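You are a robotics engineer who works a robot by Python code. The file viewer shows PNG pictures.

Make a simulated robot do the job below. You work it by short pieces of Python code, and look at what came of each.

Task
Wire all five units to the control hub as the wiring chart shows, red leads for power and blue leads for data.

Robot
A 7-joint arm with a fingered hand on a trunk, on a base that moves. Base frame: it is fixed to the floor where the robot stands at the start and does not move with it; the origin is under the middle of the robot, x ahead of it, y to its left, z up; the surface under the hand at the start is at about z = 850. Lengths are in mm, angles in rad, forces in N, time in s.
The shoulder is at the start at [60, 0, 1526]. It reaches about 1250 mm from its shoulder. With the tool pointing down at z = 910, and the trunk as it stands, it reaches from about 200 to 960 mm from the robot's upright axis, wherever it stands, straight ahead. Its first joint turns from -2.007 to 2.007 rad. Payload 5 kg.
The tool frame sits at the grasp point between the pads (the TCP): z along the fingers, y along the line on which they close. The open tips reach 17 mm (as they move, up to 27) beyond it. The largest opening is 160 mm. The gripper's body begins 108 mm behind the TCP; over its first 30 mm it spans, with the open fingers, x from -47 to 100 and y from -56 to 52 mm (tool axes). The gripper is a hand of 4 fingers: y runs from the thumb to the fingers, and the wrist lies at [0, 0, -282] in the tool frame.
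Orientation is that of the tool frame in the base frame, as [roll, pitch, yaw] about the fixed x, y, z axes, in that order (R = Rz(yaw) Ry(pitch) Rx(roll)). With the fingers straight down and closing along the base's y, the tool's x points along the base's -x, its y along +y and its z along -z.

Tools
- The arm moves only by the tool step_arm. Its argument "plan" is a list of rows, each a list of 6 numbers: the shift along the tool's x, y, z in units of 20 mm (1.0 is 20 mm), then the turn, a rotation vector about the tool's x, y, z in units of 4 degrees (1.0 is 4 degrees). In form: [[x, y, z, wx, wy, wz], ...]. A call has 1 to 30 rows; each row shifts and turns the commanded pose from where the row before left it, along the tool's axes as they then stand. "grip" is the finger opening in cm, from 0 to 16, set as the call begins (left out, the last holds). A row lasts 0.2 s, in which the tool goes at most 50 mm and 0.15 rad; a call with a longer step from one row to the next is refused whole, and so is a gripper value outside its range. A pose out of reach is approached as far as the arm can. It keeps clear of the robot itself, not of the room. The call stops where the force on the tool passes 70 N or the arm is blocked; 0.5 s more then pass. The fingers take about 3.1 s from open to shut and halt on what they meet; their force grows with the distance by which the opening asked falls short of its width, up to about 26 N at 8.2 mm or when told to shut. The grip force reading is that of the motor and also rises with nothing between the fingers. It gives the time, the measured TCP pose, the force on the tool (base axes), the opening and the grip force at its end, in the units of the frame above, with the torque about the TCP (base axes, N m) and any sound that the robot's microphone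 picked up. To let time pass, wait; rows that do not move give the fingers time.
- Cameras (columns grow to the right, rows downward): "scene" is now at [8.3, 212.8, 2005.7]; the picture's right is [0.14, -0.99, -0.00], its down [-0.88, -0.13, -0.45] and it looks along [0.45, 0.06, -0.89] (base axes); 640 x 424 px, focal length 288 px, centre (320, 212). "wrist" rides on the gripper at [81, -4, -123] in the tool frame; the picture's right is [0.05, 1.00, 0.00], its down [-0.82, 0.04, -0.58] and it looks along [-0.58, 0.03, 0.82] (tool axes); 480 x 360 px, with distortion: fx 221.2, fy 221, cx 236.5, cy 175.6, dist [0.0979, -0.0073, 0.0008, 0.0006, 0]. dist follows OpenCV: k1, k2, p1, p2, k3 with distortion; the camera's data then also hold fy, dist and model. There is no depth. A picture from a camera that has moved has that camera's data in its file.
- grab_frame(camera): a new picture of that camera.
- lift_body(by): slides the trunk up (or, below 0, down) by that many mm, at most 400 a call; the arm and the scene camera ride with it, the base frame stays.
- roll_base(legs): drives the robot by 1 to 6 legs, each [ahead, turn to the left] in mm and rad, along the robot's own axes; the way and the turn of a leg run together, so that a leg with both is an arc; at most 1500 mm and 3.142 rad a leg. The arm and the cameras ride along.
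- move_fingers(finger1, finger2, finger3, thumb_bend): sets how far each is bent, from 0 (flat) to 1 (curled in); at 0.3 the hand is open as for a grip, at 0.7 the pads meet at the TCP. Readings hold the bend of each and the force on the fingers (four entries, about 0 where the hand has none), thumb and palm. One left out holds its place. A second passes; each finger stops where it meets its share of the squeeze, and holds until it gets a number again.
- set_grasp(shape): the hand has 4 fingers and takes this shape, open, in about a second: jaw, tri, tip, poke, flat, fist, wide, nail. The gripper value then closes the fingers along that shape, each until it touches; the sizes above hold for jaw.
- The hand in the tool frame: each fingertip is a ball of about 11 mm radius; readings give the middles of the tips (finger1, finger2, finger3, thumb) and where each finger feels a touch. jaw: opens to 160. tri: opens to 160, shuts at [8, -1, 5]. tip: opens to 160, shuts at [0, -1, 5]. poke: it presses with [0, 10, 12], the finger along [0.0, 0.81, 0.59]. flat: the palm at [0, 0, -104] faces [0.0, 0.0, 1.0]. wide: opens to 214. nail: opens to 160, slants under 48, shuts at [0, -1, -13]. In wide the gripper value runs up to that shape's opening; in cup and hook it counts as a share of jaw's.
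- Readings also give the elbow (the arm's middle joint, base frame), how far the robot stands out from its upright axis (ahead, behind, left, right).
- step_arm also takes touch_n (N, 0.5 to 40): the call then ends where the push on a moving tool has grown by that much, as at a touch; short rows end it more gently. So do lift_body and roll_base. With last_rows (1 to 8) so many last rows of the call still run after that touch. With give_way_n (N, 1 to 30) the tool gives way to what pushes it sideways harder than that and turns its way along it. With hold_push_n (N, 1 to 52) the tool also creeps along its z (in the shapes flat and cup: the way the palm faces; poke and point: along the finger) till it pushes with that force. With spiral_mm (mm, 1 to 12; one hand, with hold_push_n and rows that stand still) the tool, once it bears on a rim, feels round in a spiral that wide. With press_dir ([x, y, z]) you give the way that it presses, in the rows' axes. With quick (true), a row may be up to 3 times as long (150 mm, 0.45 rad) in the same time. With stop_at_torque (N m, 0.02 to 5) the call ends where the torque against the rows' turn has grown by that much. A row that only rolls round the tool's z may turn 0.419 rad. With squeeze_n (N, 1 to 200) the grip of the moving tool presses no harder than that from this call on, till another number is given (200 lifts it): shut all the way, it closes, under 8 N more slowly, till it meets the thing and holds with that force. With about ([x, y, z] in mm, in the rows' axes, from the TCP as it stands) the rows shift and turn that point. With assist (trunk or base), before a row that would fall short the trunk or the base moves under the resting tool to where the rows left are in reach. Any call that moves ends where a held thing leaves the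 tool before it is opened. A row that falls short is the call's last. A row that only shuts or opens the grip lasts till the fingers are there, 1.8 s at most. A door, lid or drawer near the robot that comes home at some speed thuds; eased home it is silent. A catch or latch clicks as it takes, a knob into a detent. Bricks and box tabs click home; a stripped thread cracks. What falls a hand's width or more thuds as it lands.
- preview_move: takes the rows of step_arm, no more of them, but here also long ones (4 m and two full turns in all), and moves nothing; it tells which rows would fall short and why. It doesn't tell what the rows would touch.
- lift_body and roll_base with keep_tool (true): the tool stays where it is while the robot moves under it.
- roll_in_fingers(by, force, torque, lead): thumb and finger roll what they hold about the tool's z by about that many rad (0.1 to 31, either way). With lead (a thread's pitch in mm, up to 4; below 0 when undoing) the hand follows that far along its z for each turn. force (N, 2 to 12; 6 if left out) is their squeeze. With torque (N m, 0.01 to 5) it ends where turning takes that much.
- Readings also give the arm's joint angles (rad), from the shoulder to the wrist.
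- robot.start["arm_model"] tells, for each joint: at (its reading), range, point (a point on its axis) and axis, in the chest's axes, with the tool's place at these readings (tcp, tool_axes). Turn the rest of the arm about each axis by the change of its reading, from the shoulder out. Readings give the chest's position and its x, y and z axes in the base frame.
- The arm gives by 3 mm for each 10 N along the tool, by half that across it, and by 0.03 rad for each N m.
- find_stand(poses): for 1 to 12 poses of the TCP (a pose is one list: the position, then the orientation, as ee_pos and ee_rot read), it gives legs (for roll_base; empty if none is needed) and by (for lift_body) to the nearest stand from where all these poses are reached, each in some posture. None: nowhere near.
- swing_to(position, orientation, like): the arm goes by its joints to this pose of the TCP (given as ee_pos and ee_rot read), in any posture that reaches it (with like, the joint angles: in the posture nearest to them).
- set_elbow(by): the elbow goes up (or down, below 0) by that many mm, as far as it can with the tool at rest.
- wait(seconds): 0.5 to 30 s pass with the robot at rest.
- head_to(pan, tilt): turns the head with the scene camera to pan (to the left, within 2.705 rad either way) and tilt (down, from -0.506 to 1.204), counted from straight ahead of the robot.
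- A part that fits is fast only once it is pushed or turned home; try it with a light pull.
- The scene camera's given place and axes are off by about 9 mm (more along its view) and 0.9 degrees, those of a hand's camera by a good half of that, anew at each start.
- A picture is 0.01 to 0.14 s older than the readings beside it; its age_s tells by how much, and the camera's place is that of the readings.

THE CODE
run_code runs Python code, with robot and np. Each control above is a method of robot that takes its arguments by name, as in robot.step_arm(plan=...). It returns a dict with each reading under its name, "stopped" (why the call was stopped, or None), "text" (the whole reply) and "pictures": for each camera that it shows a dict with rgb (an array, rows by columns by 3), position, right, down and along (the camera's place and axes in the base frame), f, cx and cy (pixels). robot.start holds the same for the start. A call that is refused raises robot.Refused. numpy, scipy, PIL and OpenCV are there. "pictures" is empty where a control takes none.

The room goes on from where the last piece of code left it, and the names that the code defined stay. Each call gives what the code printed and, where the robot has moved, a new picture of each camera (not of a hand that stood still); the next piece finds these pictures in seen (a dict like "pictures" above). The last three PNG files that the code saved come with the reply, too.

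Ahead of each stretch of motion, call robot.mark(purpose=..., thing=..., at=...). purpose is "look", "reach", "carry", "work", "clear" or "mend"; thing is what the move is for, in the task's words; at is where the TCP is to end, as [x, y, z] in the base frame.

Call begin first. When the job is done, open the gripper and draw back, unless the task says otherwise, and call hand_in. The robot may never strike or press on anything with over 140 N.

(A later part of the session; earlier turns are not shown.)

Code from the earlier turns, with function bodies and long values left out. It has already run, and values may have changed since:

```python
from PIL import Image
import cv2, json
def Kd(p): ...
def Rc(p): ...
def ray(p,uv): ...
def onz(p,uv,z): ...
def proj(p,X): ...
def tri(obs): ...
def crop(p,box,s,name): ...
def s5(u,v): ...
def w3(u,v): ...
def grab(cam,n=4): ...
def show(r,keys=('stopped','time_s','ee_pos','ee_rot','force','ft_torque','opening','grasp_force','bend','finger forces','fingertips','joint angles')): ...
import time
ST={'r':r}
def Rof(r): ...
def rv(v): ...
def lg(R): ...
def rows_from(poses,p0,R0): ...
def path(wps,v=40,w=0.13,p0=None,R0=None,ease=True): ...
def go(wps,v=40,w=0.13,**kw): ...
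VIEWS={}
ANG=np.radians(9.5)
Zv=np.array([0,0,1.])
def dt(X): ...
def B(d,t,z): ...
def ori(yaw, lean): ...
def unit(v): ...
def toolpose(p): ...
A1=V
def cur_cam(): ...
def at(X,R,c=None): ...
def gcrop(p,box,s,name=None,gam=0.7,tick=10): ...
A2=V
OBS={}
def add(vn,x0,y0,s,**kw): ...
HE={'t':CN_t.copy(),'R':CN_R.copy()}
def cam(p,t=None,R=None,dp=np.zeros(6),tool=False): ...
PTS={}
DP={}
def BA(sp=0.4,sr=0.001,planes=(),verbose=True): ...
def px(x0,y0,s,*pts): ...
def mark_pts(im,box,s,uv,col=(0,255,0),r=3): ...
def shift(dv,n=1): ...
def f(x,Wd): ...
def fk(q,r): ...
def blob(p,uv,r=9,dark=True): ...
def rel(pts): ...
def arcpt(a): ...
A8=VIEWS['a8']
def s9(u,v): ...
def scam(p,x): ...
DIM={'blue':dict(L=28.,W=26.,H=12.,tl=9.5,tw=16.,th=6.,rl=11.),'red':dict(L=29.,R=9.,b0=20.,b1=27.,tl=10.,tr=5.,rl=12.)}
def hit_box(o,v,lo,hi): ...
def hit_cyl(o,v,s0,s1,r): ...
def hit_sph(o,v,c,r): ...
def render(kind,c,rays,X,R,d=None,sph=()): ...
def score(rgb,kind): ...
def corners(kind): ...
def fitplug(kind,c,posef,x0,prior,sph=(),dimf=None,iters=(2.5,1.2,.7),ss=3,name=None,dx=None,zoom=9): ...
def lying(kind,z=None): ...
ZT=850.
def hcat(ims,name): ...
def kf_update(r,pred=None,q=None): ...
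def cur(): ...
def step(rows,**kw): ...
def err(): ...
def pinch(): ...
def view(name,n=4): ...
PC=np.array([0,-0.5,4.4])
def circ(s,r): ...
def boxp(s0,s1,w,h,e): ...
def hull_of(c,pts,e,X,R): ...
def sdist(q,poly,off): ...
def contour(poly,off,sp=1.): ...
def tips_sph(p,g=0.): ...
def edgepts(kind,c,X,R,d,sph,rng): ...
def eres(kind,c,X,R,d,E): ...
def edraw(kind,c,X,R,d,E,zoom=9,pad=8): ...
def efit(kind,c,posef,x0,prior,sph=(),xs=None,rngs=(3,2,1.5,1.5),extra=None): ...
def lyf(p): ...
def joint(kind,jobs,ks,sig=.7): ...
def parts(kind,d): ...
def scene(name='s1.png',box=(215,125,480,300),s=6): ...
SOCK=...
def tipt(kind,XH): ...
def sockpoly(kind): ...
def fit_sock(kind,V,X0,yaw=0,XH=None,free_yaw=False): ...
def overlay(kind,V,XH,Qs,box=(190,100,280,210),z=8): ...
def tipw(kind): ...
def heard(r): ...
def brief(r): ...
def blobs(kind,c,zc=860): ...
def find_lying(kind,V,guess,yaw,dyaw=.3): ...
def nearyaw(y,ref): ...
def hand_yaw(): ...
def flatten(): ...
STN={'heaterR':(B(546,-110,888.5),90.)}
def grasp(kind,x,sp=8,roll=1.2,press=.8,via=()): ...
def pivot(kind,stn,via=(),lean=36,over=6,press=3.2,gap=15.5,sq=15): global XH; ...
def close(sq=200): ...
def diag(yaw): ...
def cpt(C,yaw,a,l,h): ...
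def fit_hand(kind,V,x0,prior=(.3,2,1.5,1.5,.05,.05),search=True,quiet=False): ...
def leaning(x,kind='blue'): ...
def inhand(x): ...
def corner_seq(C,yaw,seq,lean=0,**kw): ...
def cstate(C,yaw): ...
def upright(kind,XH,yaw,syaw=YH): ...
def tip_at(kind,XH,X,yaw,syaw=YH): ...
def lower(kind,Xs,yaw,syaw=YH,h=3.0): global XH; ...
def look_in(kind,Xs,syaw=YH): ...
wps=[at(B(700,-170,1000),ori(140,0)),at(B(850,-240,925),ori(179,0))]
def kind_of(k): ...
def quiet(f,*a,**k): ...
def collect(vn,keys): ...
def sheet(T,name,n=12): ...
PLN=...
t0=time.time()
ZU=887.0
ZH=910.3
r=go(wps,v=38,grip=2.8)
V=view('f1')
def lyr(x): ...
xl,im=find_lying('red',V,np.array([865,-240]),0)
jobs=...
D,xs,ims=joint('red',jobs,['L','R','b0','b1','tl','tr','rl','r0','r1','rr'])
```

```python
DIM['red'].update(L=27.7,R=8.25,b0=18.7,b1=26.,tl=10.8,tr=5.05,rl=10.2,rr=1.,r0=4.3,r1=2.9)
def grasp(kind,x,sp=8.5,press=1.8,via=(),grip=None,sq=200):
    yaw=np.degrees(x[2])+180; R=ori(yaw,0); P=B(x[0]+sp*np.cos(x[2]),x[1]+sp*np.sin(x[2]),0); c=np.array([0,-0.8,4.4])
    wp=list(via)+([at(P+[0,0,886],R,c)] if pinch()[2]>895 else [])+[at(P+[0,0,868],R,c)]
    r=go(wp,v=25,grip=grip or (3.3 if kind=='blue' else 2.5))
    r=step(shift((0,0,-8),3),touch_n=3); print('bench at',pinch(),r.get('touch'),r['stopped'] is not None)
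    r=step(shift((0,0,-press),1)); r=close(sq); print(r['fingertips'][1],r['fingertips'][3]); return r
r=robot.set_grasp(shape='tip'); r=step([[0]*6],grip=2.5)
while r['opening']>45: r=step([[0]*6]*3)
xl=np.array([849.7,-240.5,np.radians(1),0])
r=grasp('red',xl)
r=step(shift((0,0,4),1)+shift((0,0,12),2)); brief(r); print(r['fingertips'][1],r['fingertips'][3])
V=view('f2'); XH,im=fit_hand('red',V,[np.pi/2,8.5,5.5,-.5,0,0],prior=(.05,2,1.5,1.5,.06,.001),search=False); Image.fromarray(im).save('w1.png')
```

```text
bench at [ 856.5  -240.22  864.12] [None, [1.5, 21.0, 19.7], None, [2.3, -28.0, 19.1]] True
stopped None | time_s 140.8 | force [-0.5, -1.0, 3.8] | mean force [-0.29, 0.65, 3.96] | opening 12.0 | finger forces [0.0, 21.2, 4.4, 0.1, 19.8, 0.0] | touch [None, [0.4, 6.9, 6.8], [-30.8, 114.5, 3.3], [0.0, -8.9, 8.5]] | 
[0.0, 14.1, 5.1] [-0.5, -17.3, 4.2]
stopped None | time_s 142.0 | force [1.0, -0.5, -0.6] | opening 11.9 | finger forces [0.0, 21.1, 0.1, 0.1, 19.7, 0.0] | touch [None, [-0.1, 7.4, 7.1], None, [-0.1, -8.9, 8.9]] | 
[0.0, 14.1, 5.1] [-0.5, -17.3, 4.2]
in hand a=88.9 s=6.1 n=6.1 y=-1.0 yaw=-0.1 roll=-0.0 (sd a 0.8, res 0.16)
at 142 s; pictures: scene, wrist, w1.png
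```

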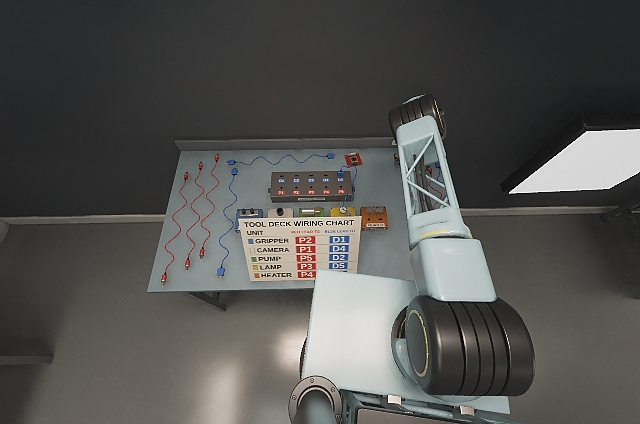

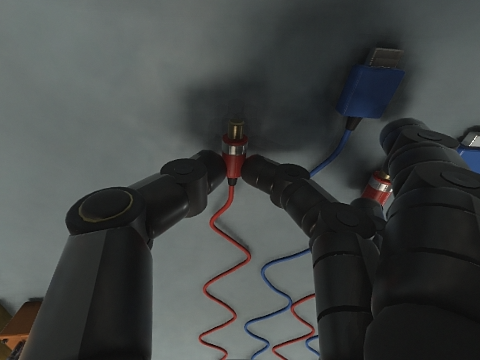

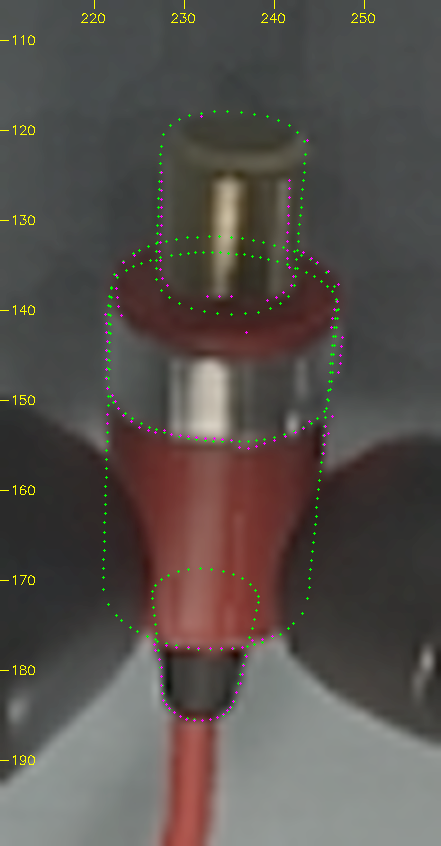

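```python
CB=B(627.5,-110.6,ZU)
robot.mark(purpose='carry',thing='red lead, far plug: seat it in the pinch on the heater corner',at=list(CB+[0,0,12]))
r=go([at(B(800,-215,915),ori(172,0)),at(B(655,-135,918),ori(140,0)),at(CB+diag(134.2)*1.5+[0,0,18.5],ori(134.2,0))],v=38); brief(r)
V=view('f3'); XH,im=fit_hand('red',V,XH,prior=(.1,2,1.5,1.5,.06,.001),search=False)
im3=gcrop(V,(150,110,330,290),5); mark_pts(im3,(150,110),5,proj(cam(V),[CB+B(-k,.014*k,0) for k in range(0,101,10)]+[CB+B(.014*k,k,0) for k in range(0,101,10)]+[SOCK['HD'],SOCK['HP']])); hcat([im,im3],'w1.png')
```

```text
stopped None | time_s 144.3 | force [-0.5, -0.9, -1.0] | opening 11.9 | finger forces [0.1, 20.8, 0.0, 0.0, 19.2, 0.0] | touch [None, [-0.1, 6.8, 7.4], None, [0.2, -8.5, 7.1]] | 
in hand a=89.1 s=5.5 n=5.6 y=-1.0 yaw=0.1 roll=-0.0 (sd a 0.8, res 0.21)
at 145 s; pictures: scene, wrist, w1.png
```

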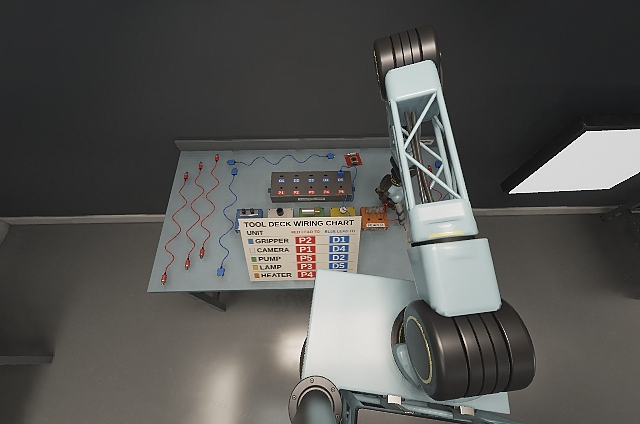

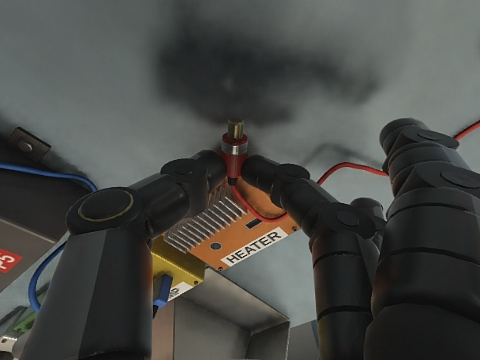

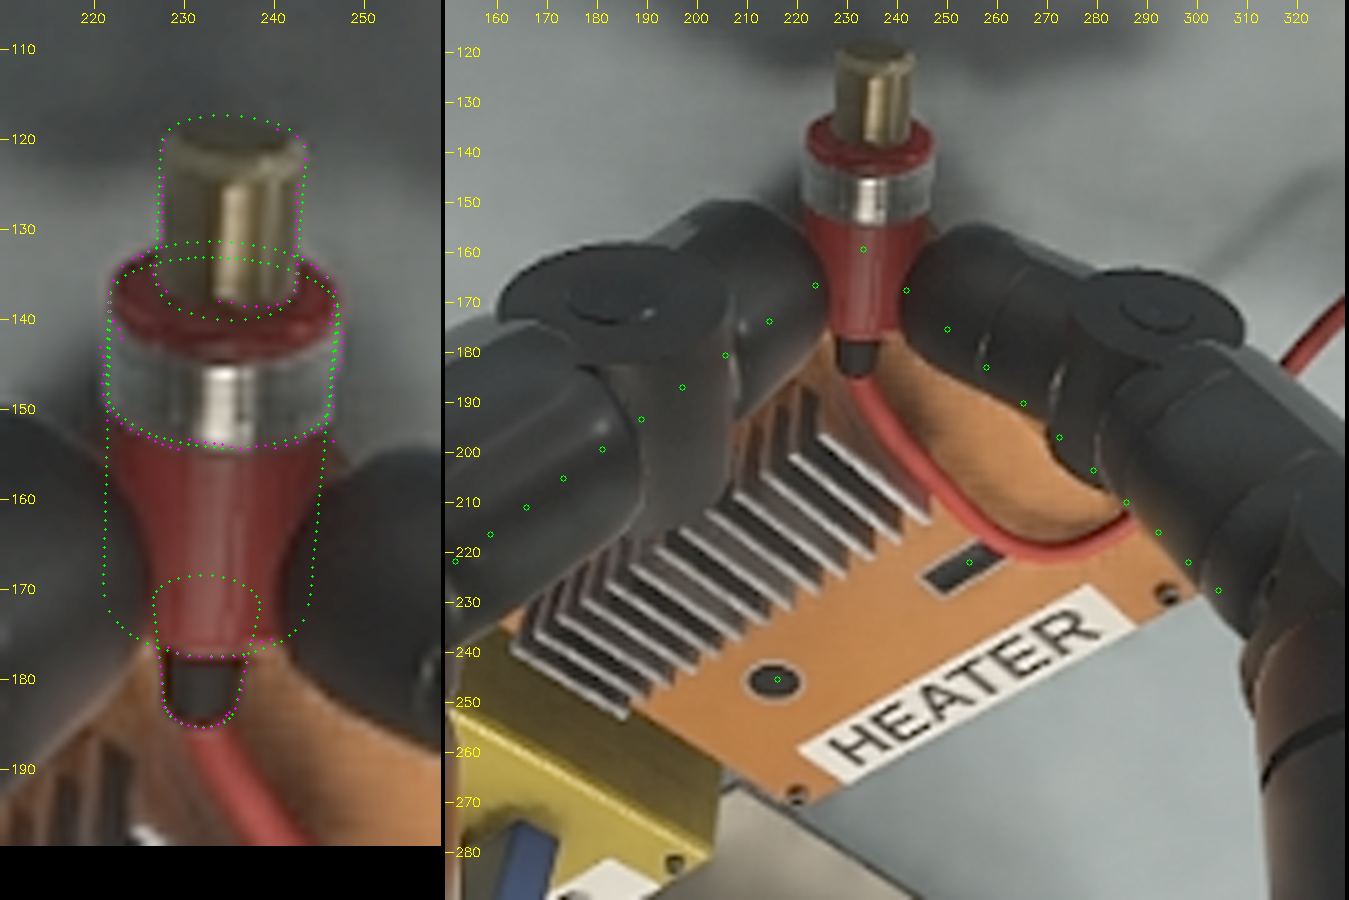

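```python
c1=cam(A1,dp=DP['a1']);c8=cam(A8,dp=DP['a8'])
print('screws',dt(onz(c1,px(225,40,7,(135,121),(96,664),(616,697),(730,164)),ZU+.3)))
print('back edge',dt(onz(c1,px(225,40,7,(75,695),(350,714),(625,731)),ZU-1)))
print('right edge',dt(onz(c1,px(225,40,7,(94,95),(76,400),(58,675)),ZU-1)))
print('front edge',dt(onz(c1,px(225,40,7,(112,75),(430,97),(755,119)),ZU-1)))
print('a8 screw, back edge',dt(onz(c8,px(120,60,6,(130,271),(5,308),(190,318)),ZU)))
print(dt(onz(cam(V),blob(V,(215.6,246),8),ZU)-SOCK['HP']))
```

```text
screws [[ 533.78 -102.84  887.3 ]
 [ 619.72 -103.7   887.3 ]
 [ 620.88   -8.33  887.3 ]
 [ 535.49   -6.94  887.3 ]]
back edge [[ 625.81 -107.18  886.  ]
 [ 626.59  -56.03  886.  ]
 [ 627.27   -5.05  886.  ]]
right edge [[ 530.45 -109.61  886.  ]
 [ 575.31 -109.9   886.  ]
 [ 622.32 -110.51  886.  ]]
front edge [[ 527.59 -106.92  886.  ]
 [ 527.93  -55.96  886.  ]
 [ 529.04   -4.    886.  ]]
a8 screw, back edge [[621.31  -8.24 887.  ]
 [626.86 -23.96 887.  ]
 [626.61  -2.24 887.  ]]
[0.07 0.81 0.01]
at 145 s; pictures: none, as the robot has not moved
```

```python
CB=B(625.7,-110.2,ZU)
robot.mark(purpose='work',thing='red plug: seat it in the pinch',at=list(CB+[0,0,12]))
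r=corner_seq(CB,134.2,[(90,1.5,15),(90,1.5,12),(90,1.5,9.5),(90,1.5,7)],touch_n=22,squeeze_n=9); brief(r); print(r['fingertips'][1],r['fingertips'][3])
V=view('f4'); XH,im=fit_hand('red',V,[1.5,6,3,-1,0,0],prior=(.15,2,2.5,1.5,.06,.001)); Image.fromarray(im).save('w1.png'); cstate(CB,134.2)
```

```text
stopped None | time_s 146.4 | force [-0.2, 0.4, 12.7] | mean force [0.65, -0.04, 12.64] | opening 13.4 | finger forces [0.0, 11.5, 0.0, 0.1, 12.9, 0.1] | touch [None, [-0.1, 7.6, 7.5], None, [0.5, -8.9, 6.7]] | 
[-0.3, 14.9, 5.5] [-0.2, -17.8, 2.4]
in hand a=86.8 s=5.2 n=4.2 y=-0.4 yaw=0.2 roll=0.0 (sd a 0.8, res 0.17)
P from corner out 1.4 up 9.0; l=0.8 h=9.0
at 146 s; pictures: scene, wrist, w1.png
```

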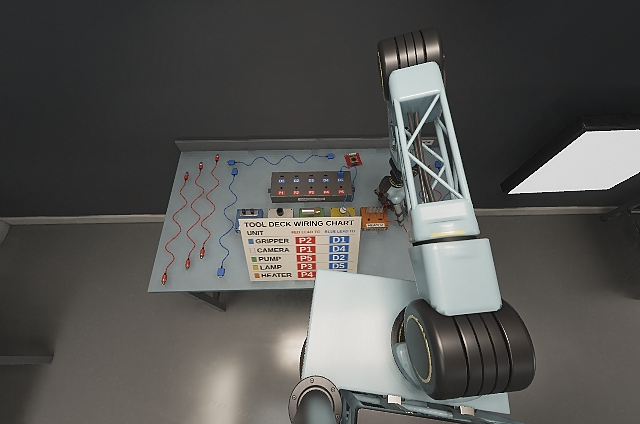

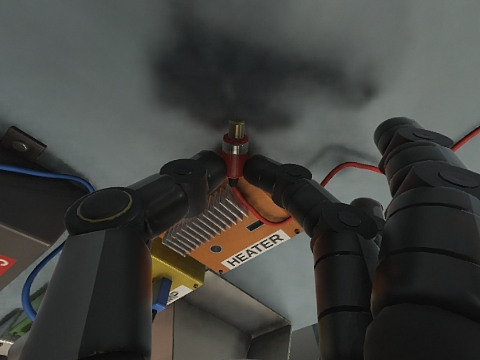

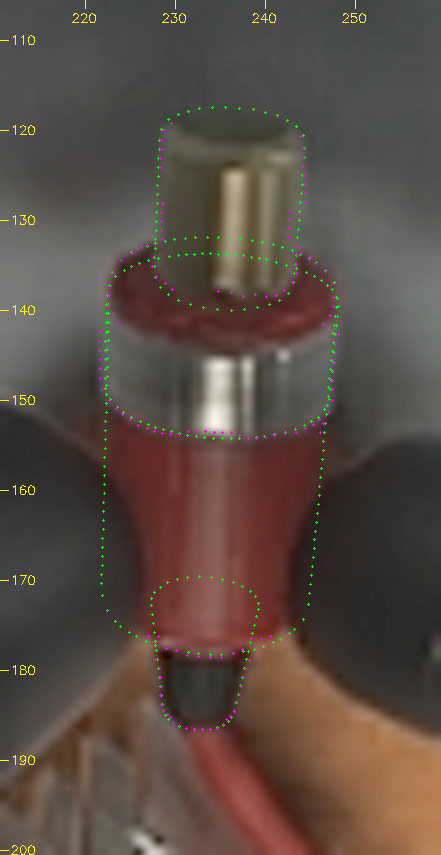

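```python
import time
print(ST['r']['text'])
s=scene(); V=view('a'); Image.fromarray(cv2.resize(V['rgb'],None,fx=2,fy=2,interpolation=cv2.INTER_CUBIC)).save('w1.png')
```

```text
time_s: 146.4
ee_pos: [637.0, -5.5, 902.7]
ee_rot: [-3.138, -0.002, -0.631]
force: [-0.2, 0.4, 12.7]
mean force: [0.65, -0.04, 12.64]
ft_torque: [0.04, 0.0, -0.04]
opening: 13.4
grasp_force: 8.7
shape: tip
bend: [0.27, 0.68, 0.23, 0.66]
finger forces: [0.0, 11.5, 0.0, 0.1, 12.9, 0.1]
fingertips: [[30.6, 94.2, 5.2], [-0.3, 14.9, 5.5], [-29.6, 99.5, 2.7], [-0.2, -17.8, 2.4]]
touch: [-, [-0.1, 7.6, 7.5], -, [0.5, -8.9, 6.7]]
joint angles: [-0.229, 1.299, -0.276, 1.778, -1.822, -0.276, -2.094]
elbow: [544.0, 98.2, 1625.7]
joints allow a turn about the tool's z of: [5.061, -1.745]
trunk travel left (down, up): [-885.0, 105.0]
robot x, y, heading: [-2.4, -1.7, 0.002]
stands out: [732.0, 310.0, 350.0, 350.0]
chest position: [-0.9, 0.8, 1531.3]
chest axes: [[1.0, 0.0, 0.0004], [0.0, 1.0, -0.0001], [-0.0004, 0.0001, 1.0]]
head pan, tilt: [0.141, 1.1]
at 146 s; pictures: s1.png, w1.png
```

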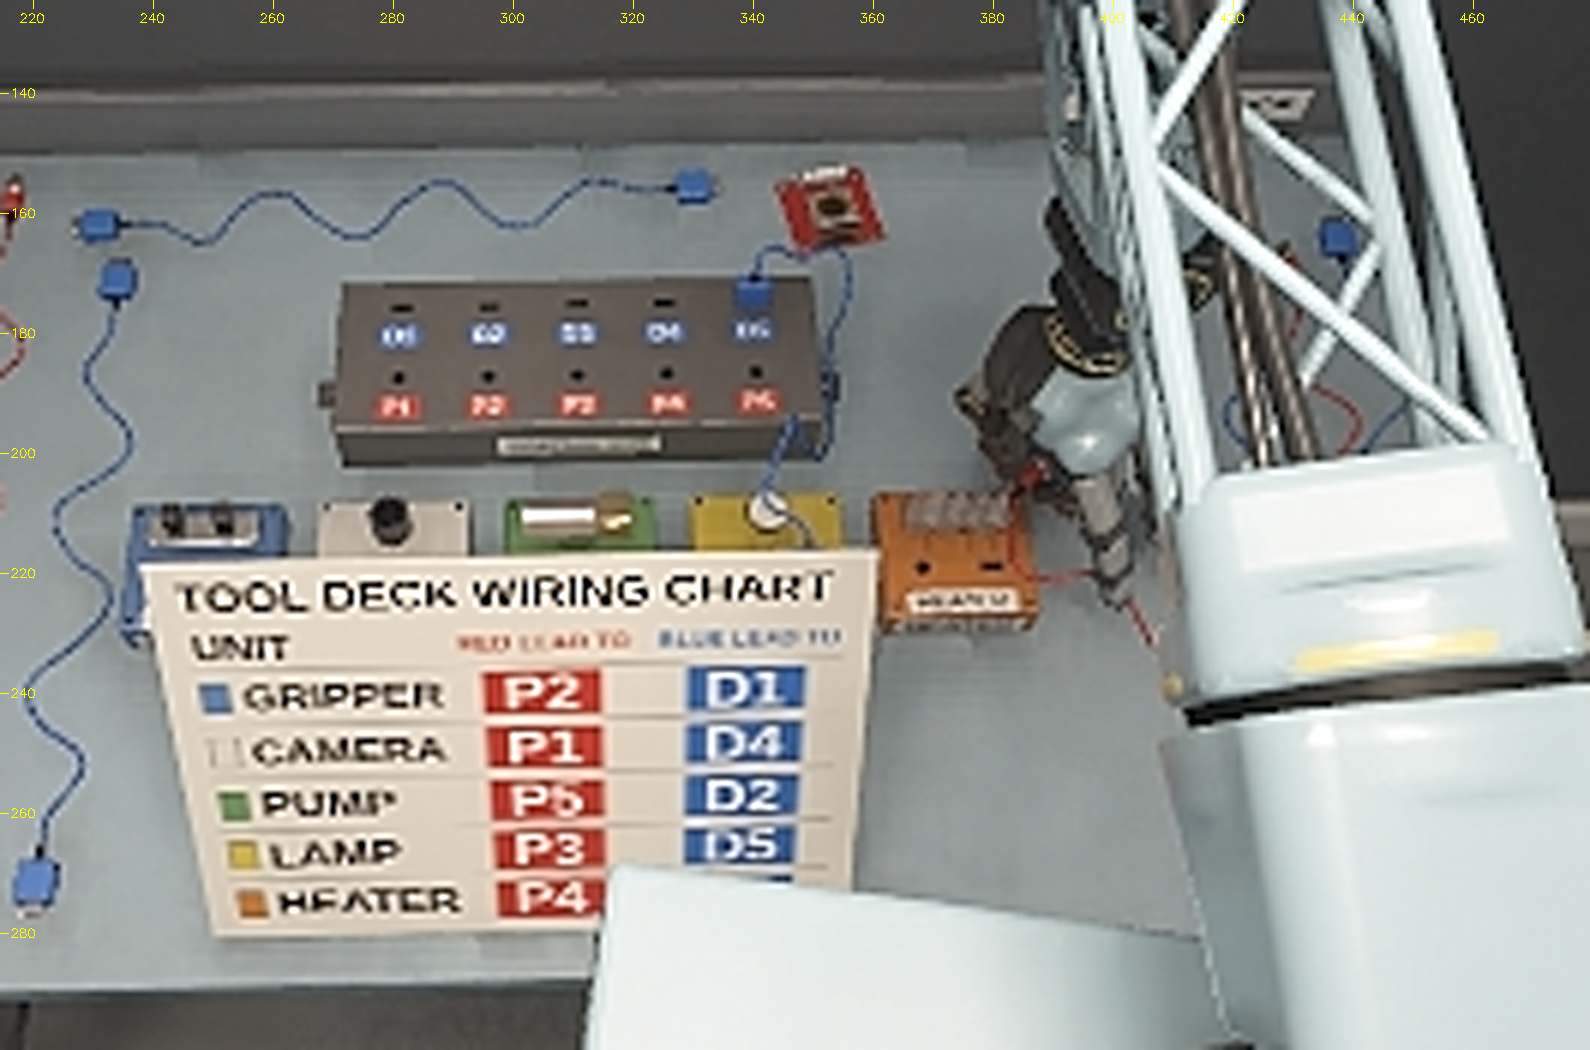

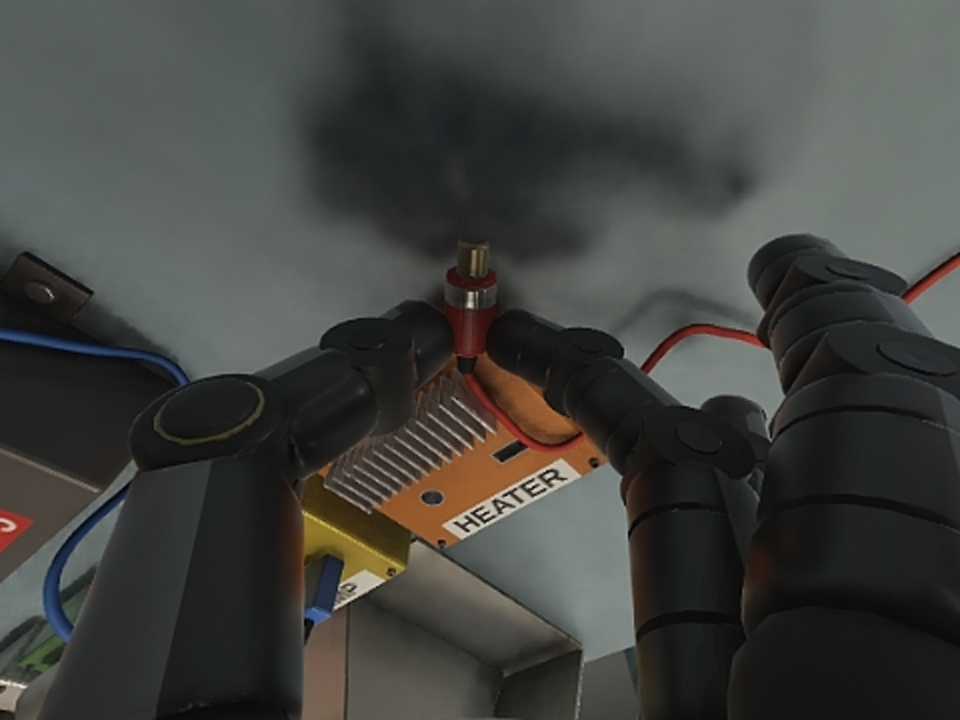

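```python
robot.mark(purpose='work',thing='red plug (swivel it tip-down in the pinch)',at=[float(v) for v in cur()[0]+diag(134.2)*4-Zv*4])
o=diag(134.2)
print('want',dt(ST['want'][0]+ST['want'][1]@PC-CB), (ST['want'][0]+ST['want'][1]@PC-CB)@o)
r=step(rel([o*1.2-Zv*.8,o*2.4-Zv*2.2,o*3.6-Zv*3.6])+[[0]*6]*2,squeeze_n=6); brief(r); print(r['fingertips'][1],r['fingertips'][3],r['ee_pos'])
V=view('c2'); XH,im=fit_hand('red',V,[1.3,5.2,2.5,-.4,0,0],prior=(.3,1.5,2,1.5,.06,.001)); cstate(CB,134.2); hcat([im,gcrop(V,(190,100,290,230),6)],'w1.png')
```

```text
want [ 0.69 -1.42  7.  ] 1.499999999999892
stopped None | time_s 147.5 | force [1.3, 2.2, 15.2] | mean force [1.71, 3.08, 14.79] | opening 13.6 | finger forces [0.0, 8.1, 0.0, 0.1, 12.2, 0.2] | touch [None, [-0.3, 7.7, 6.8], None, [-0.8, -9.0, 6.0]] | 
[-0.3, 14.9, 5.5] [-0.2, -19.2, 3.1] [639.6, -7.5, 901.3]
in hand a=76.5 s=5.9 n=3.1 y=-0.4 yaw=-0.8 roll=-0.0 (sd a 0.9, res 0.21)
P from corner out 4.7 up 6.8; l=3.0 h=7.7
at 148 s; pictures: scene, wrist, w1.png
```

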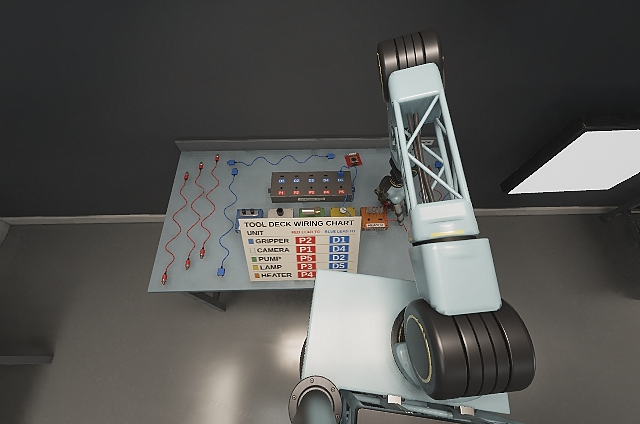

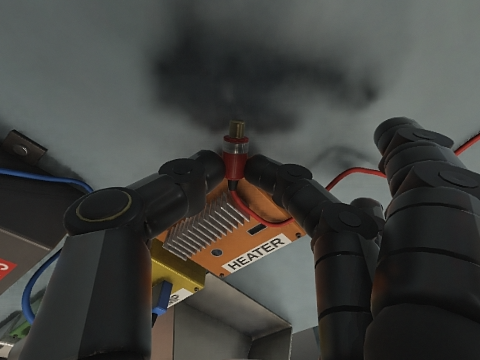

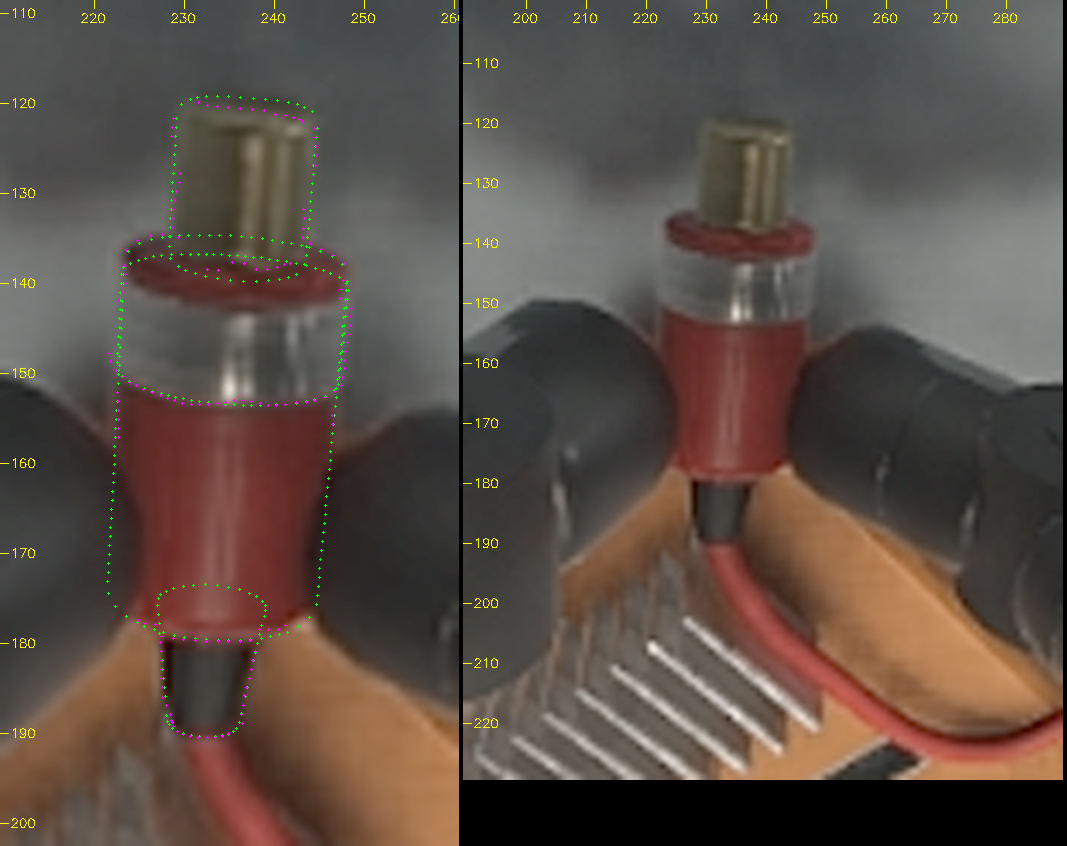

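```python
yv=ori(134.2,0)[:,1]
r=step(rel([o*1.9-Zv*1.0+yv*.8,o*2.7-Zv*2.3+yv*1.1,o*2.6-Zv*3.8+yv*1.1,o*2.2-Zv*5.1+yv*1.1])+[[0]*6]*2); brief(r); print(r['fingertips'][1],r['fingertips'][3],r['ee_pos'])
def meas(r,C,yaw):
    p=np.array(r['ee_pos']); R=cur()[1]; P=p+R@PC-C; print('measured P out %.1f up %.1f side %.1f'%(P@diag(yaw),P[2],P@ori(yaw,0)[:,1]))
meas(r,CB,134.2)
V=view('c3'); XH,im=fit_hand('red',V,[.95,6,1,-.4,0,0],prior=(.3,1.5,2,1.5,.06,.001)); hcat([im,gcrop(V,(190,100,290,230),6)],'w1.png')
```

```text
stopped None | time_s 149.0 | force [-0.1, -0.8, 0.7] | mean force [0.48, -0.71, 1.03] | opening 11.1 | finger forces [0.1, 2.6, 0.0, 0.1, 2.2, 0.1] | touch [None, [0.8, 8.3, 4.4], None, [1.6, -7.3, 3.0]] | 
[-0.2, 16.3, 6.6] [-0.3, -18.0, 3.5] [639.8, -11.6, 890.7]
measured P out 7.3 up -0.7 side 1.8
in hand a=45.9 s=6.3 n=0.4 y=-0.5 yaw=2.3 roll=0.0 (sd a 2.0, res 0.29)
at 149 s; pictures: scene, wrist, w1.png
```

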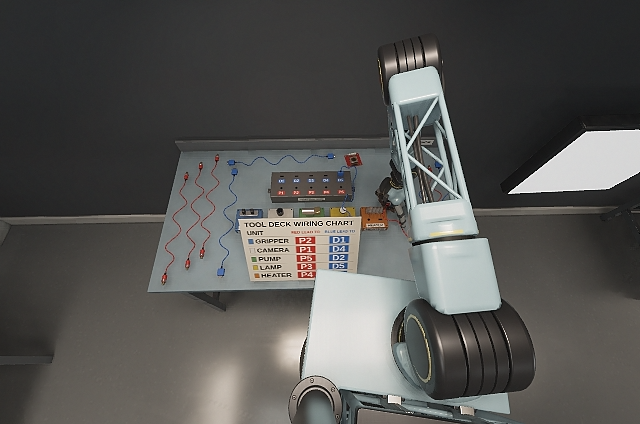

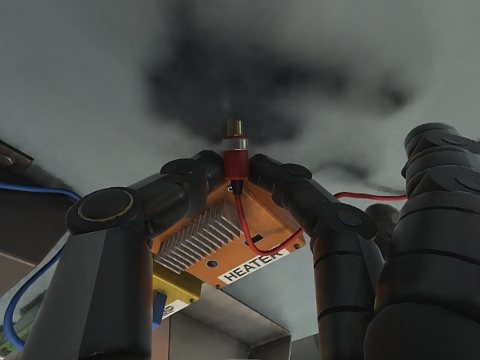

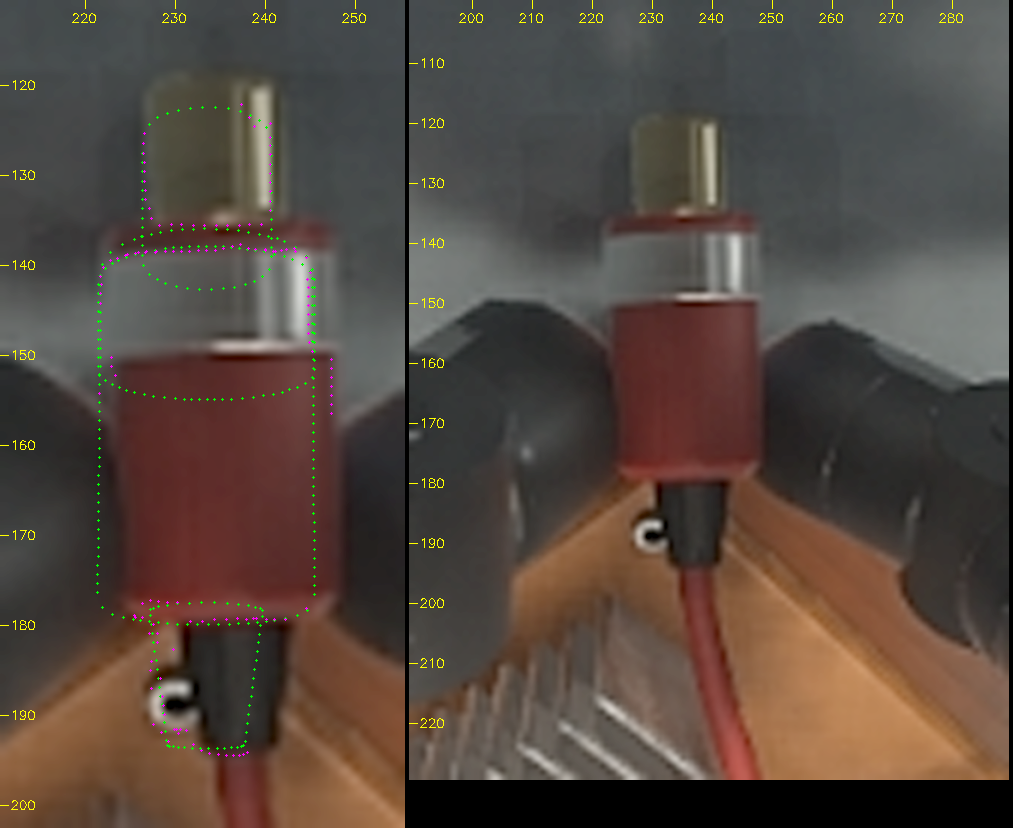

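```python
ims=[]
for x0 in ([.8,6,-3.5,.3,0,0],[.9,5,-4,.3,-.05,0]):
    X1,im=fit_hand('red',V,x0,prior=(.25,2,2.5,1.5,.08,.001),search=False); ims.append(im)
V2=view('c4'); ims.append(gcrop(V2,(205,105,265,205),9)); hcat(ims,'w1.png')
r=robot.grab_frame(camera='wrist'); print({k:v for k,v in r.items() if k not in('pictures',)})
```

```text
in hand a=52.6 s=6.8 n=-3.4 y=1.0 yaw=5.9 roll=0.0 (sd a 1.1, res 0.34)
in hand a=52.9 s=6.8 n=-3.7 y=1.0 yaw=5.8 roll=0.0 (sd a 1.1, res 0.31)
{'stopped': None, 'text': 'taken', 'taken': ''}
at 149 s; pictures: w1.png
```

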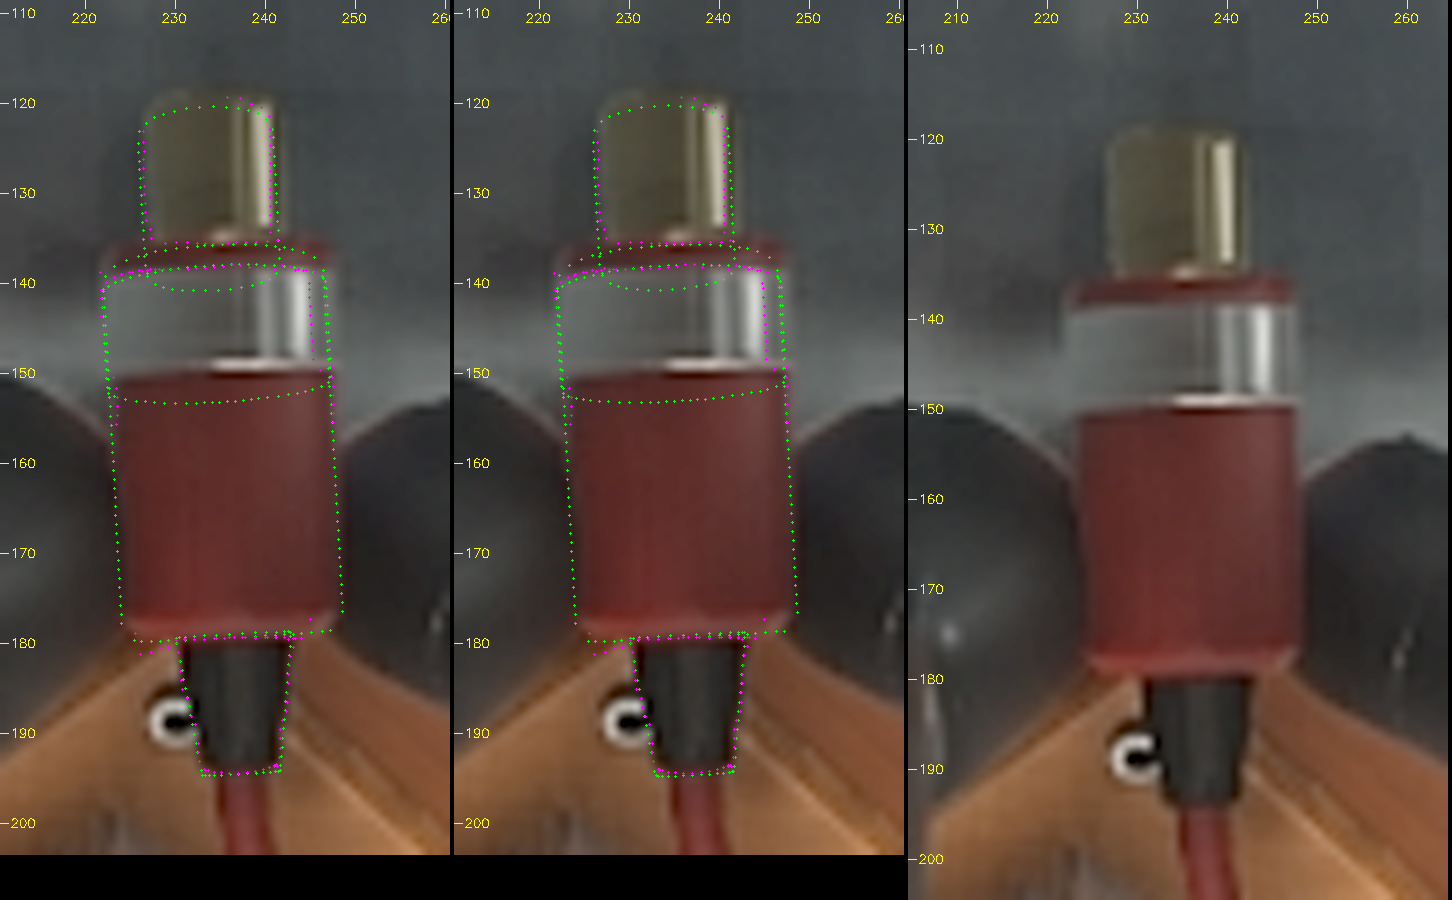

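```python
XH=X1.copy()
def tip_pose(kind,XH,X,R): return (np.array(X)-R@tipt(kind,XH)[0],R)
LPs=SOCK['LP']; print(dt(LPs))
R2=ori(122,45); P0=B(*pinch())
wps=[at(P0+o*6+Zv*35,ori(134,2)),at(B(612,-60,995),ori(129,18)),at(B(596,55,1012),ori(124,36)),at(B(574,105,985),ori(122,44)),tip_pose('red',XH,LPs+Zv*24,R2)]
rows,poses=path(wps,v=32); print(len(rows)); print(robot.preview_move(plan=rows)['text'])
robot.mark(purpose='carry',thing='red lead: first plug to the LAMP power socket',at=[float(v) for v in wps[-1][0]])
r=go(wps,v=32,squeeze_n=200); brief(r); print(r['fingertips'],r['joint angles'])
V=view('h'); XH,im=fit_hand('red',V,XH,prior=(.12,1.5,1.5,1.5,.08,.001)); Xs,_,Q=fit_sock('red',V,LPs,0,XH); hcat([im,overlay('red',V,XH,Q,(190,70,280,210),6)],'w1.png')
```

```text
[566.67 105.37 887.01]
13
every row is in reach
fingertips at the last pose, as now bent (base frame): [[471.0, 112.0, 923.0], [522.0, 193.0, 938.0], [443.0, 143.0, 966.0], [549.0, 213.0, 940.0]]
stopped None | time_s 152.1 | force [0.0, 1.5, 1.0] | opening 9.8 | finger forces [0.1, 13.2, 0.1, 0.1, 13.2, 0.0] | touch [None, [0.7, 8.3, 3.9], None, [0.8, -6.8, 2.2]] | 
[[29.6, 93.0, 5.2], [-0.5, 14.0, 6.1], [-30.5, 93.2, 4.9], [0.4, -16.0, 2.5]] [-0.286, 1.395, -0.25, 1.616, -2.039, -1.072, -1.56]
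in hand a=60.9 s=5.9 n=-4.7 y=0.7 yaw=4.3 roll=0.0 (sd a 0.7, res 0.27)
socket [565.62 105.91 887.01] off map [-1.05  0.54] yaw 0.0 grow -0.14 n 54 score 7.4
at 152 s; pictures: scene, wrist, w1.png
```

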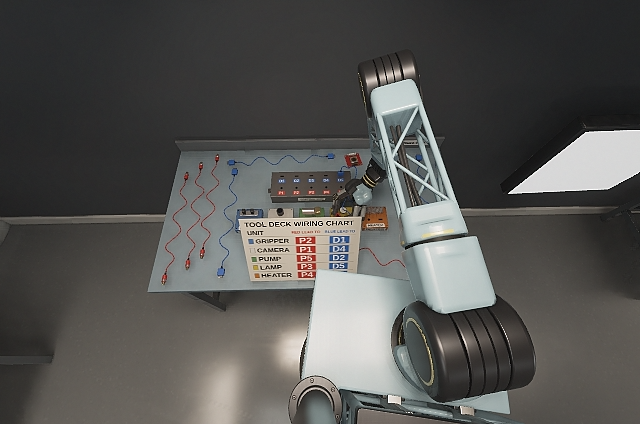

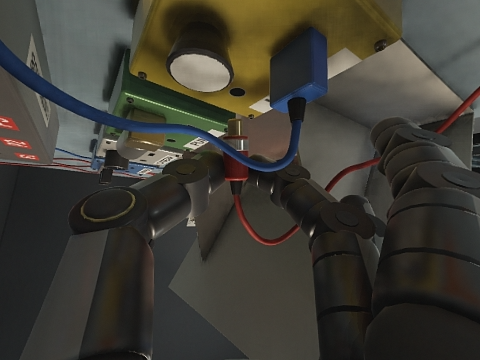

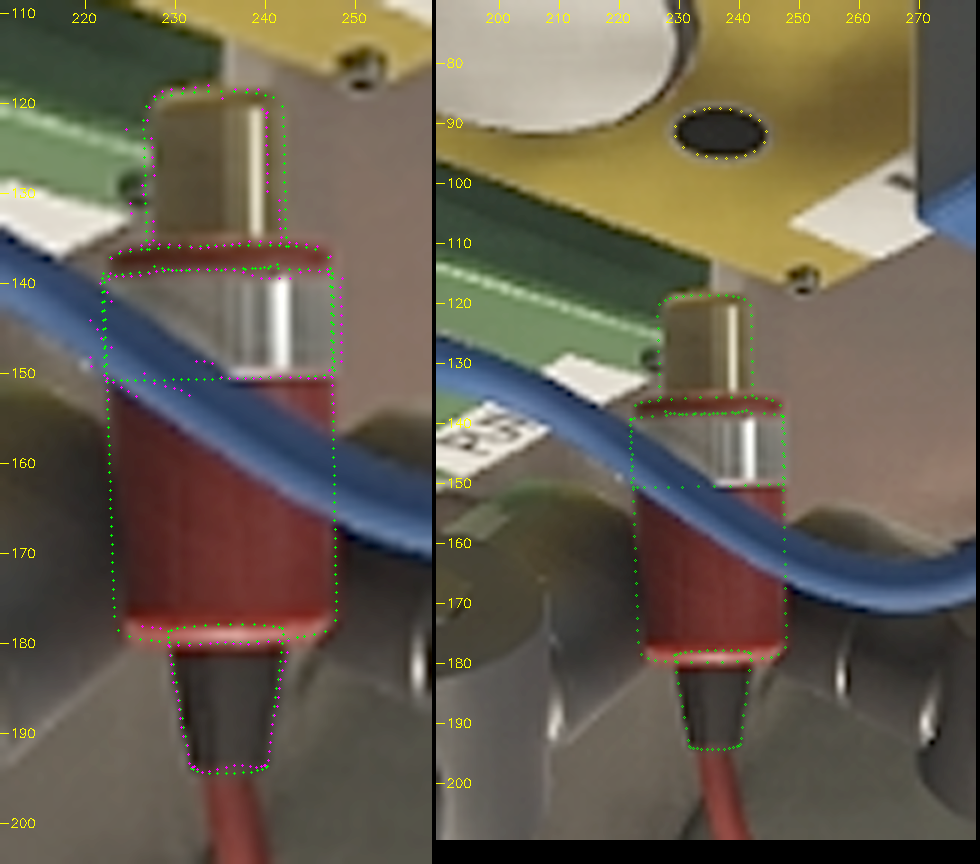

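```python
R3=ori(122,50); R3=rv(R3[:,0]*0)@R3
ax=R3@tipt('red',XH)[1][:,0]; print('axis',dt(ax),np.degrees(np.arccos(-ax[2])))
# take out the sideways part of the tilt
hd=diag(122); yv=ori(122,0)[:,1]; R3=rv(hd*np.arcsin(ax@yv)*np.sign(-(np.cross(hd,-Zv)@yv)))@R3
ax=R3@tipt('red',XH)[1][:,0]; print('axis',ax@hd,ax@yv)
Xs=(Xs*.75+LPs*.25)
robot.mark(purpose='work',thing='red plug into the LAMP power socket',at=[float(v) for v in tip_pose('red',XH,Xs-Zv*10,R3)[0]])
r=go([tip_pose('red',XH,Xs-ax*4,R3)],v=12); brief(r)
V=view('in'); XH2,im=fit_hand('red',V,XH,prior=(.08,1.,1.,1.,.05,.001),search=False); p,R=cur(); print('tip-socket',dt(p+R@tipt('red',XH2)[0]-Xs))
X2,_,Q=fit_sock('red',V,Xs,0,XH2); print('tip-socket',dt(p+R@tipt('red',XH2)[0]-X2))
hcat([overlay('red',V,XH2,Q,(205,95,265,185),9),gcrop(V,(205,95,265,185),9)],'w1.png')
```

```text
axis [ 0.16 -0.12 -0.98] 11.752160538817703
axis 0.18921953352262524 -0.0013655691925308986
stopped None | time_s 153.3 | force [0.4, -0.3, -0.3] | opening 9.5 | finger forces [0.0, 11.0, 0.0, 0.0, 10.7, 0.1] | touch [None, [0.6, 8.4, 4.1], None, [1.0, -7.2, 1.9]] | 
in hand a=61.2 s=5.8 n=-4.7 y=0.7 yaw=3.8 roll=0.0 (sd a 0.6, res 0.16)
tip-socket [-1.13  0.82  3.44]
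socket [566.59 107.07 887.01] off map [0.71 1.29] yaw 0.0 grow 0.23 n 42 score 4.5
tip-socket [-1.84 -0.47  3.44]
at 153 s; pictures: scene, wrist, w1.png
```

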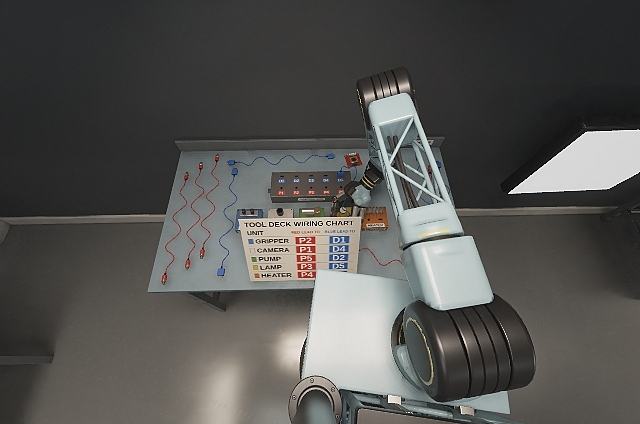

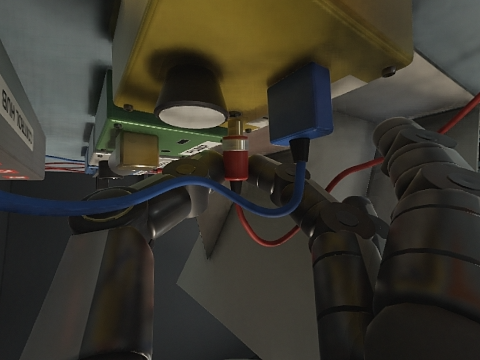

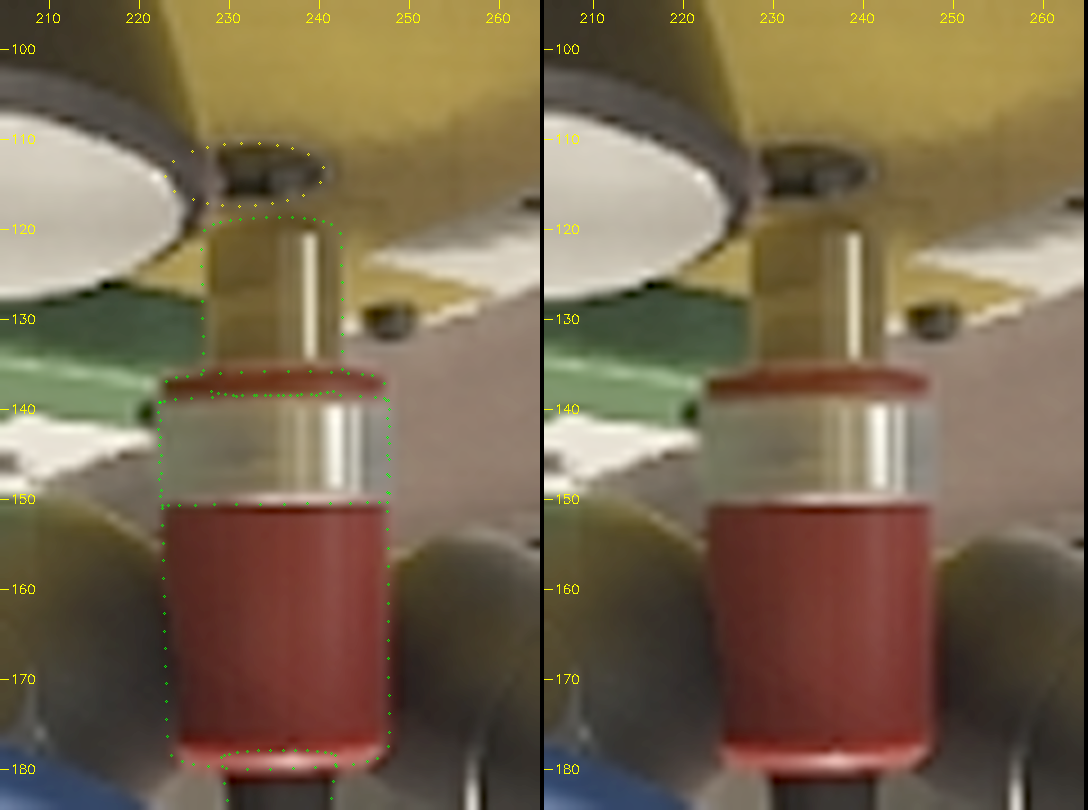

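```python
XH=XH2; Xs=X2+yv*.35
p,R=cur(); tp=p+R@tipt('red',XH)[0]; d0=Xs-ax*2-tp
r=step(rel([d0,d0+ax*2,d0+ax*3.5,d0+ax*5,d0+ax*6.5]),touch_n=3.5); brief(r)
V=view('in'); XH2,im=fit_hand('red',V,XH,prior=(.08,1.,1.,1.,.05,.001),search=False); p,R=cur(); print('tip-socket',dt(p+R@tipt('red',XH2)[0]-Xs))
Q=contour(*hull_of(cam(V),sockpoly('red'),0,Xs,np.eye(3)),1.)[0]
hcat([overlay('red',V,XH2,Q,(205,95,265,185),9),gcrop(V,(205,95,265,185),9)],'w1.png')
```

```text
stopped stopped in row 5: the force on the tool changed by as much as was asked; the commanded pose now lies on the row's line, as far along as the tool got | time_s 155.0 | force [-0.6, 0.1, 1.7] | opening 9.5 | finger forces [0.1, 14.8, 0.0, 0.0, 14.5, 0.0] | touch [None, [0.9, 7.9, 3.6], None, [1.0, -6.8, 2.2]] | 
in hand a=63.2 s=5.8 n=-4.9 y=0.6 yaw=3.6 roll=0.0 (sd a 1.1, res 0.15)
tip-socket [ 0.21 -0.89 -2.52]
at 155 s; pictures: scene, wrist, w1.png
```

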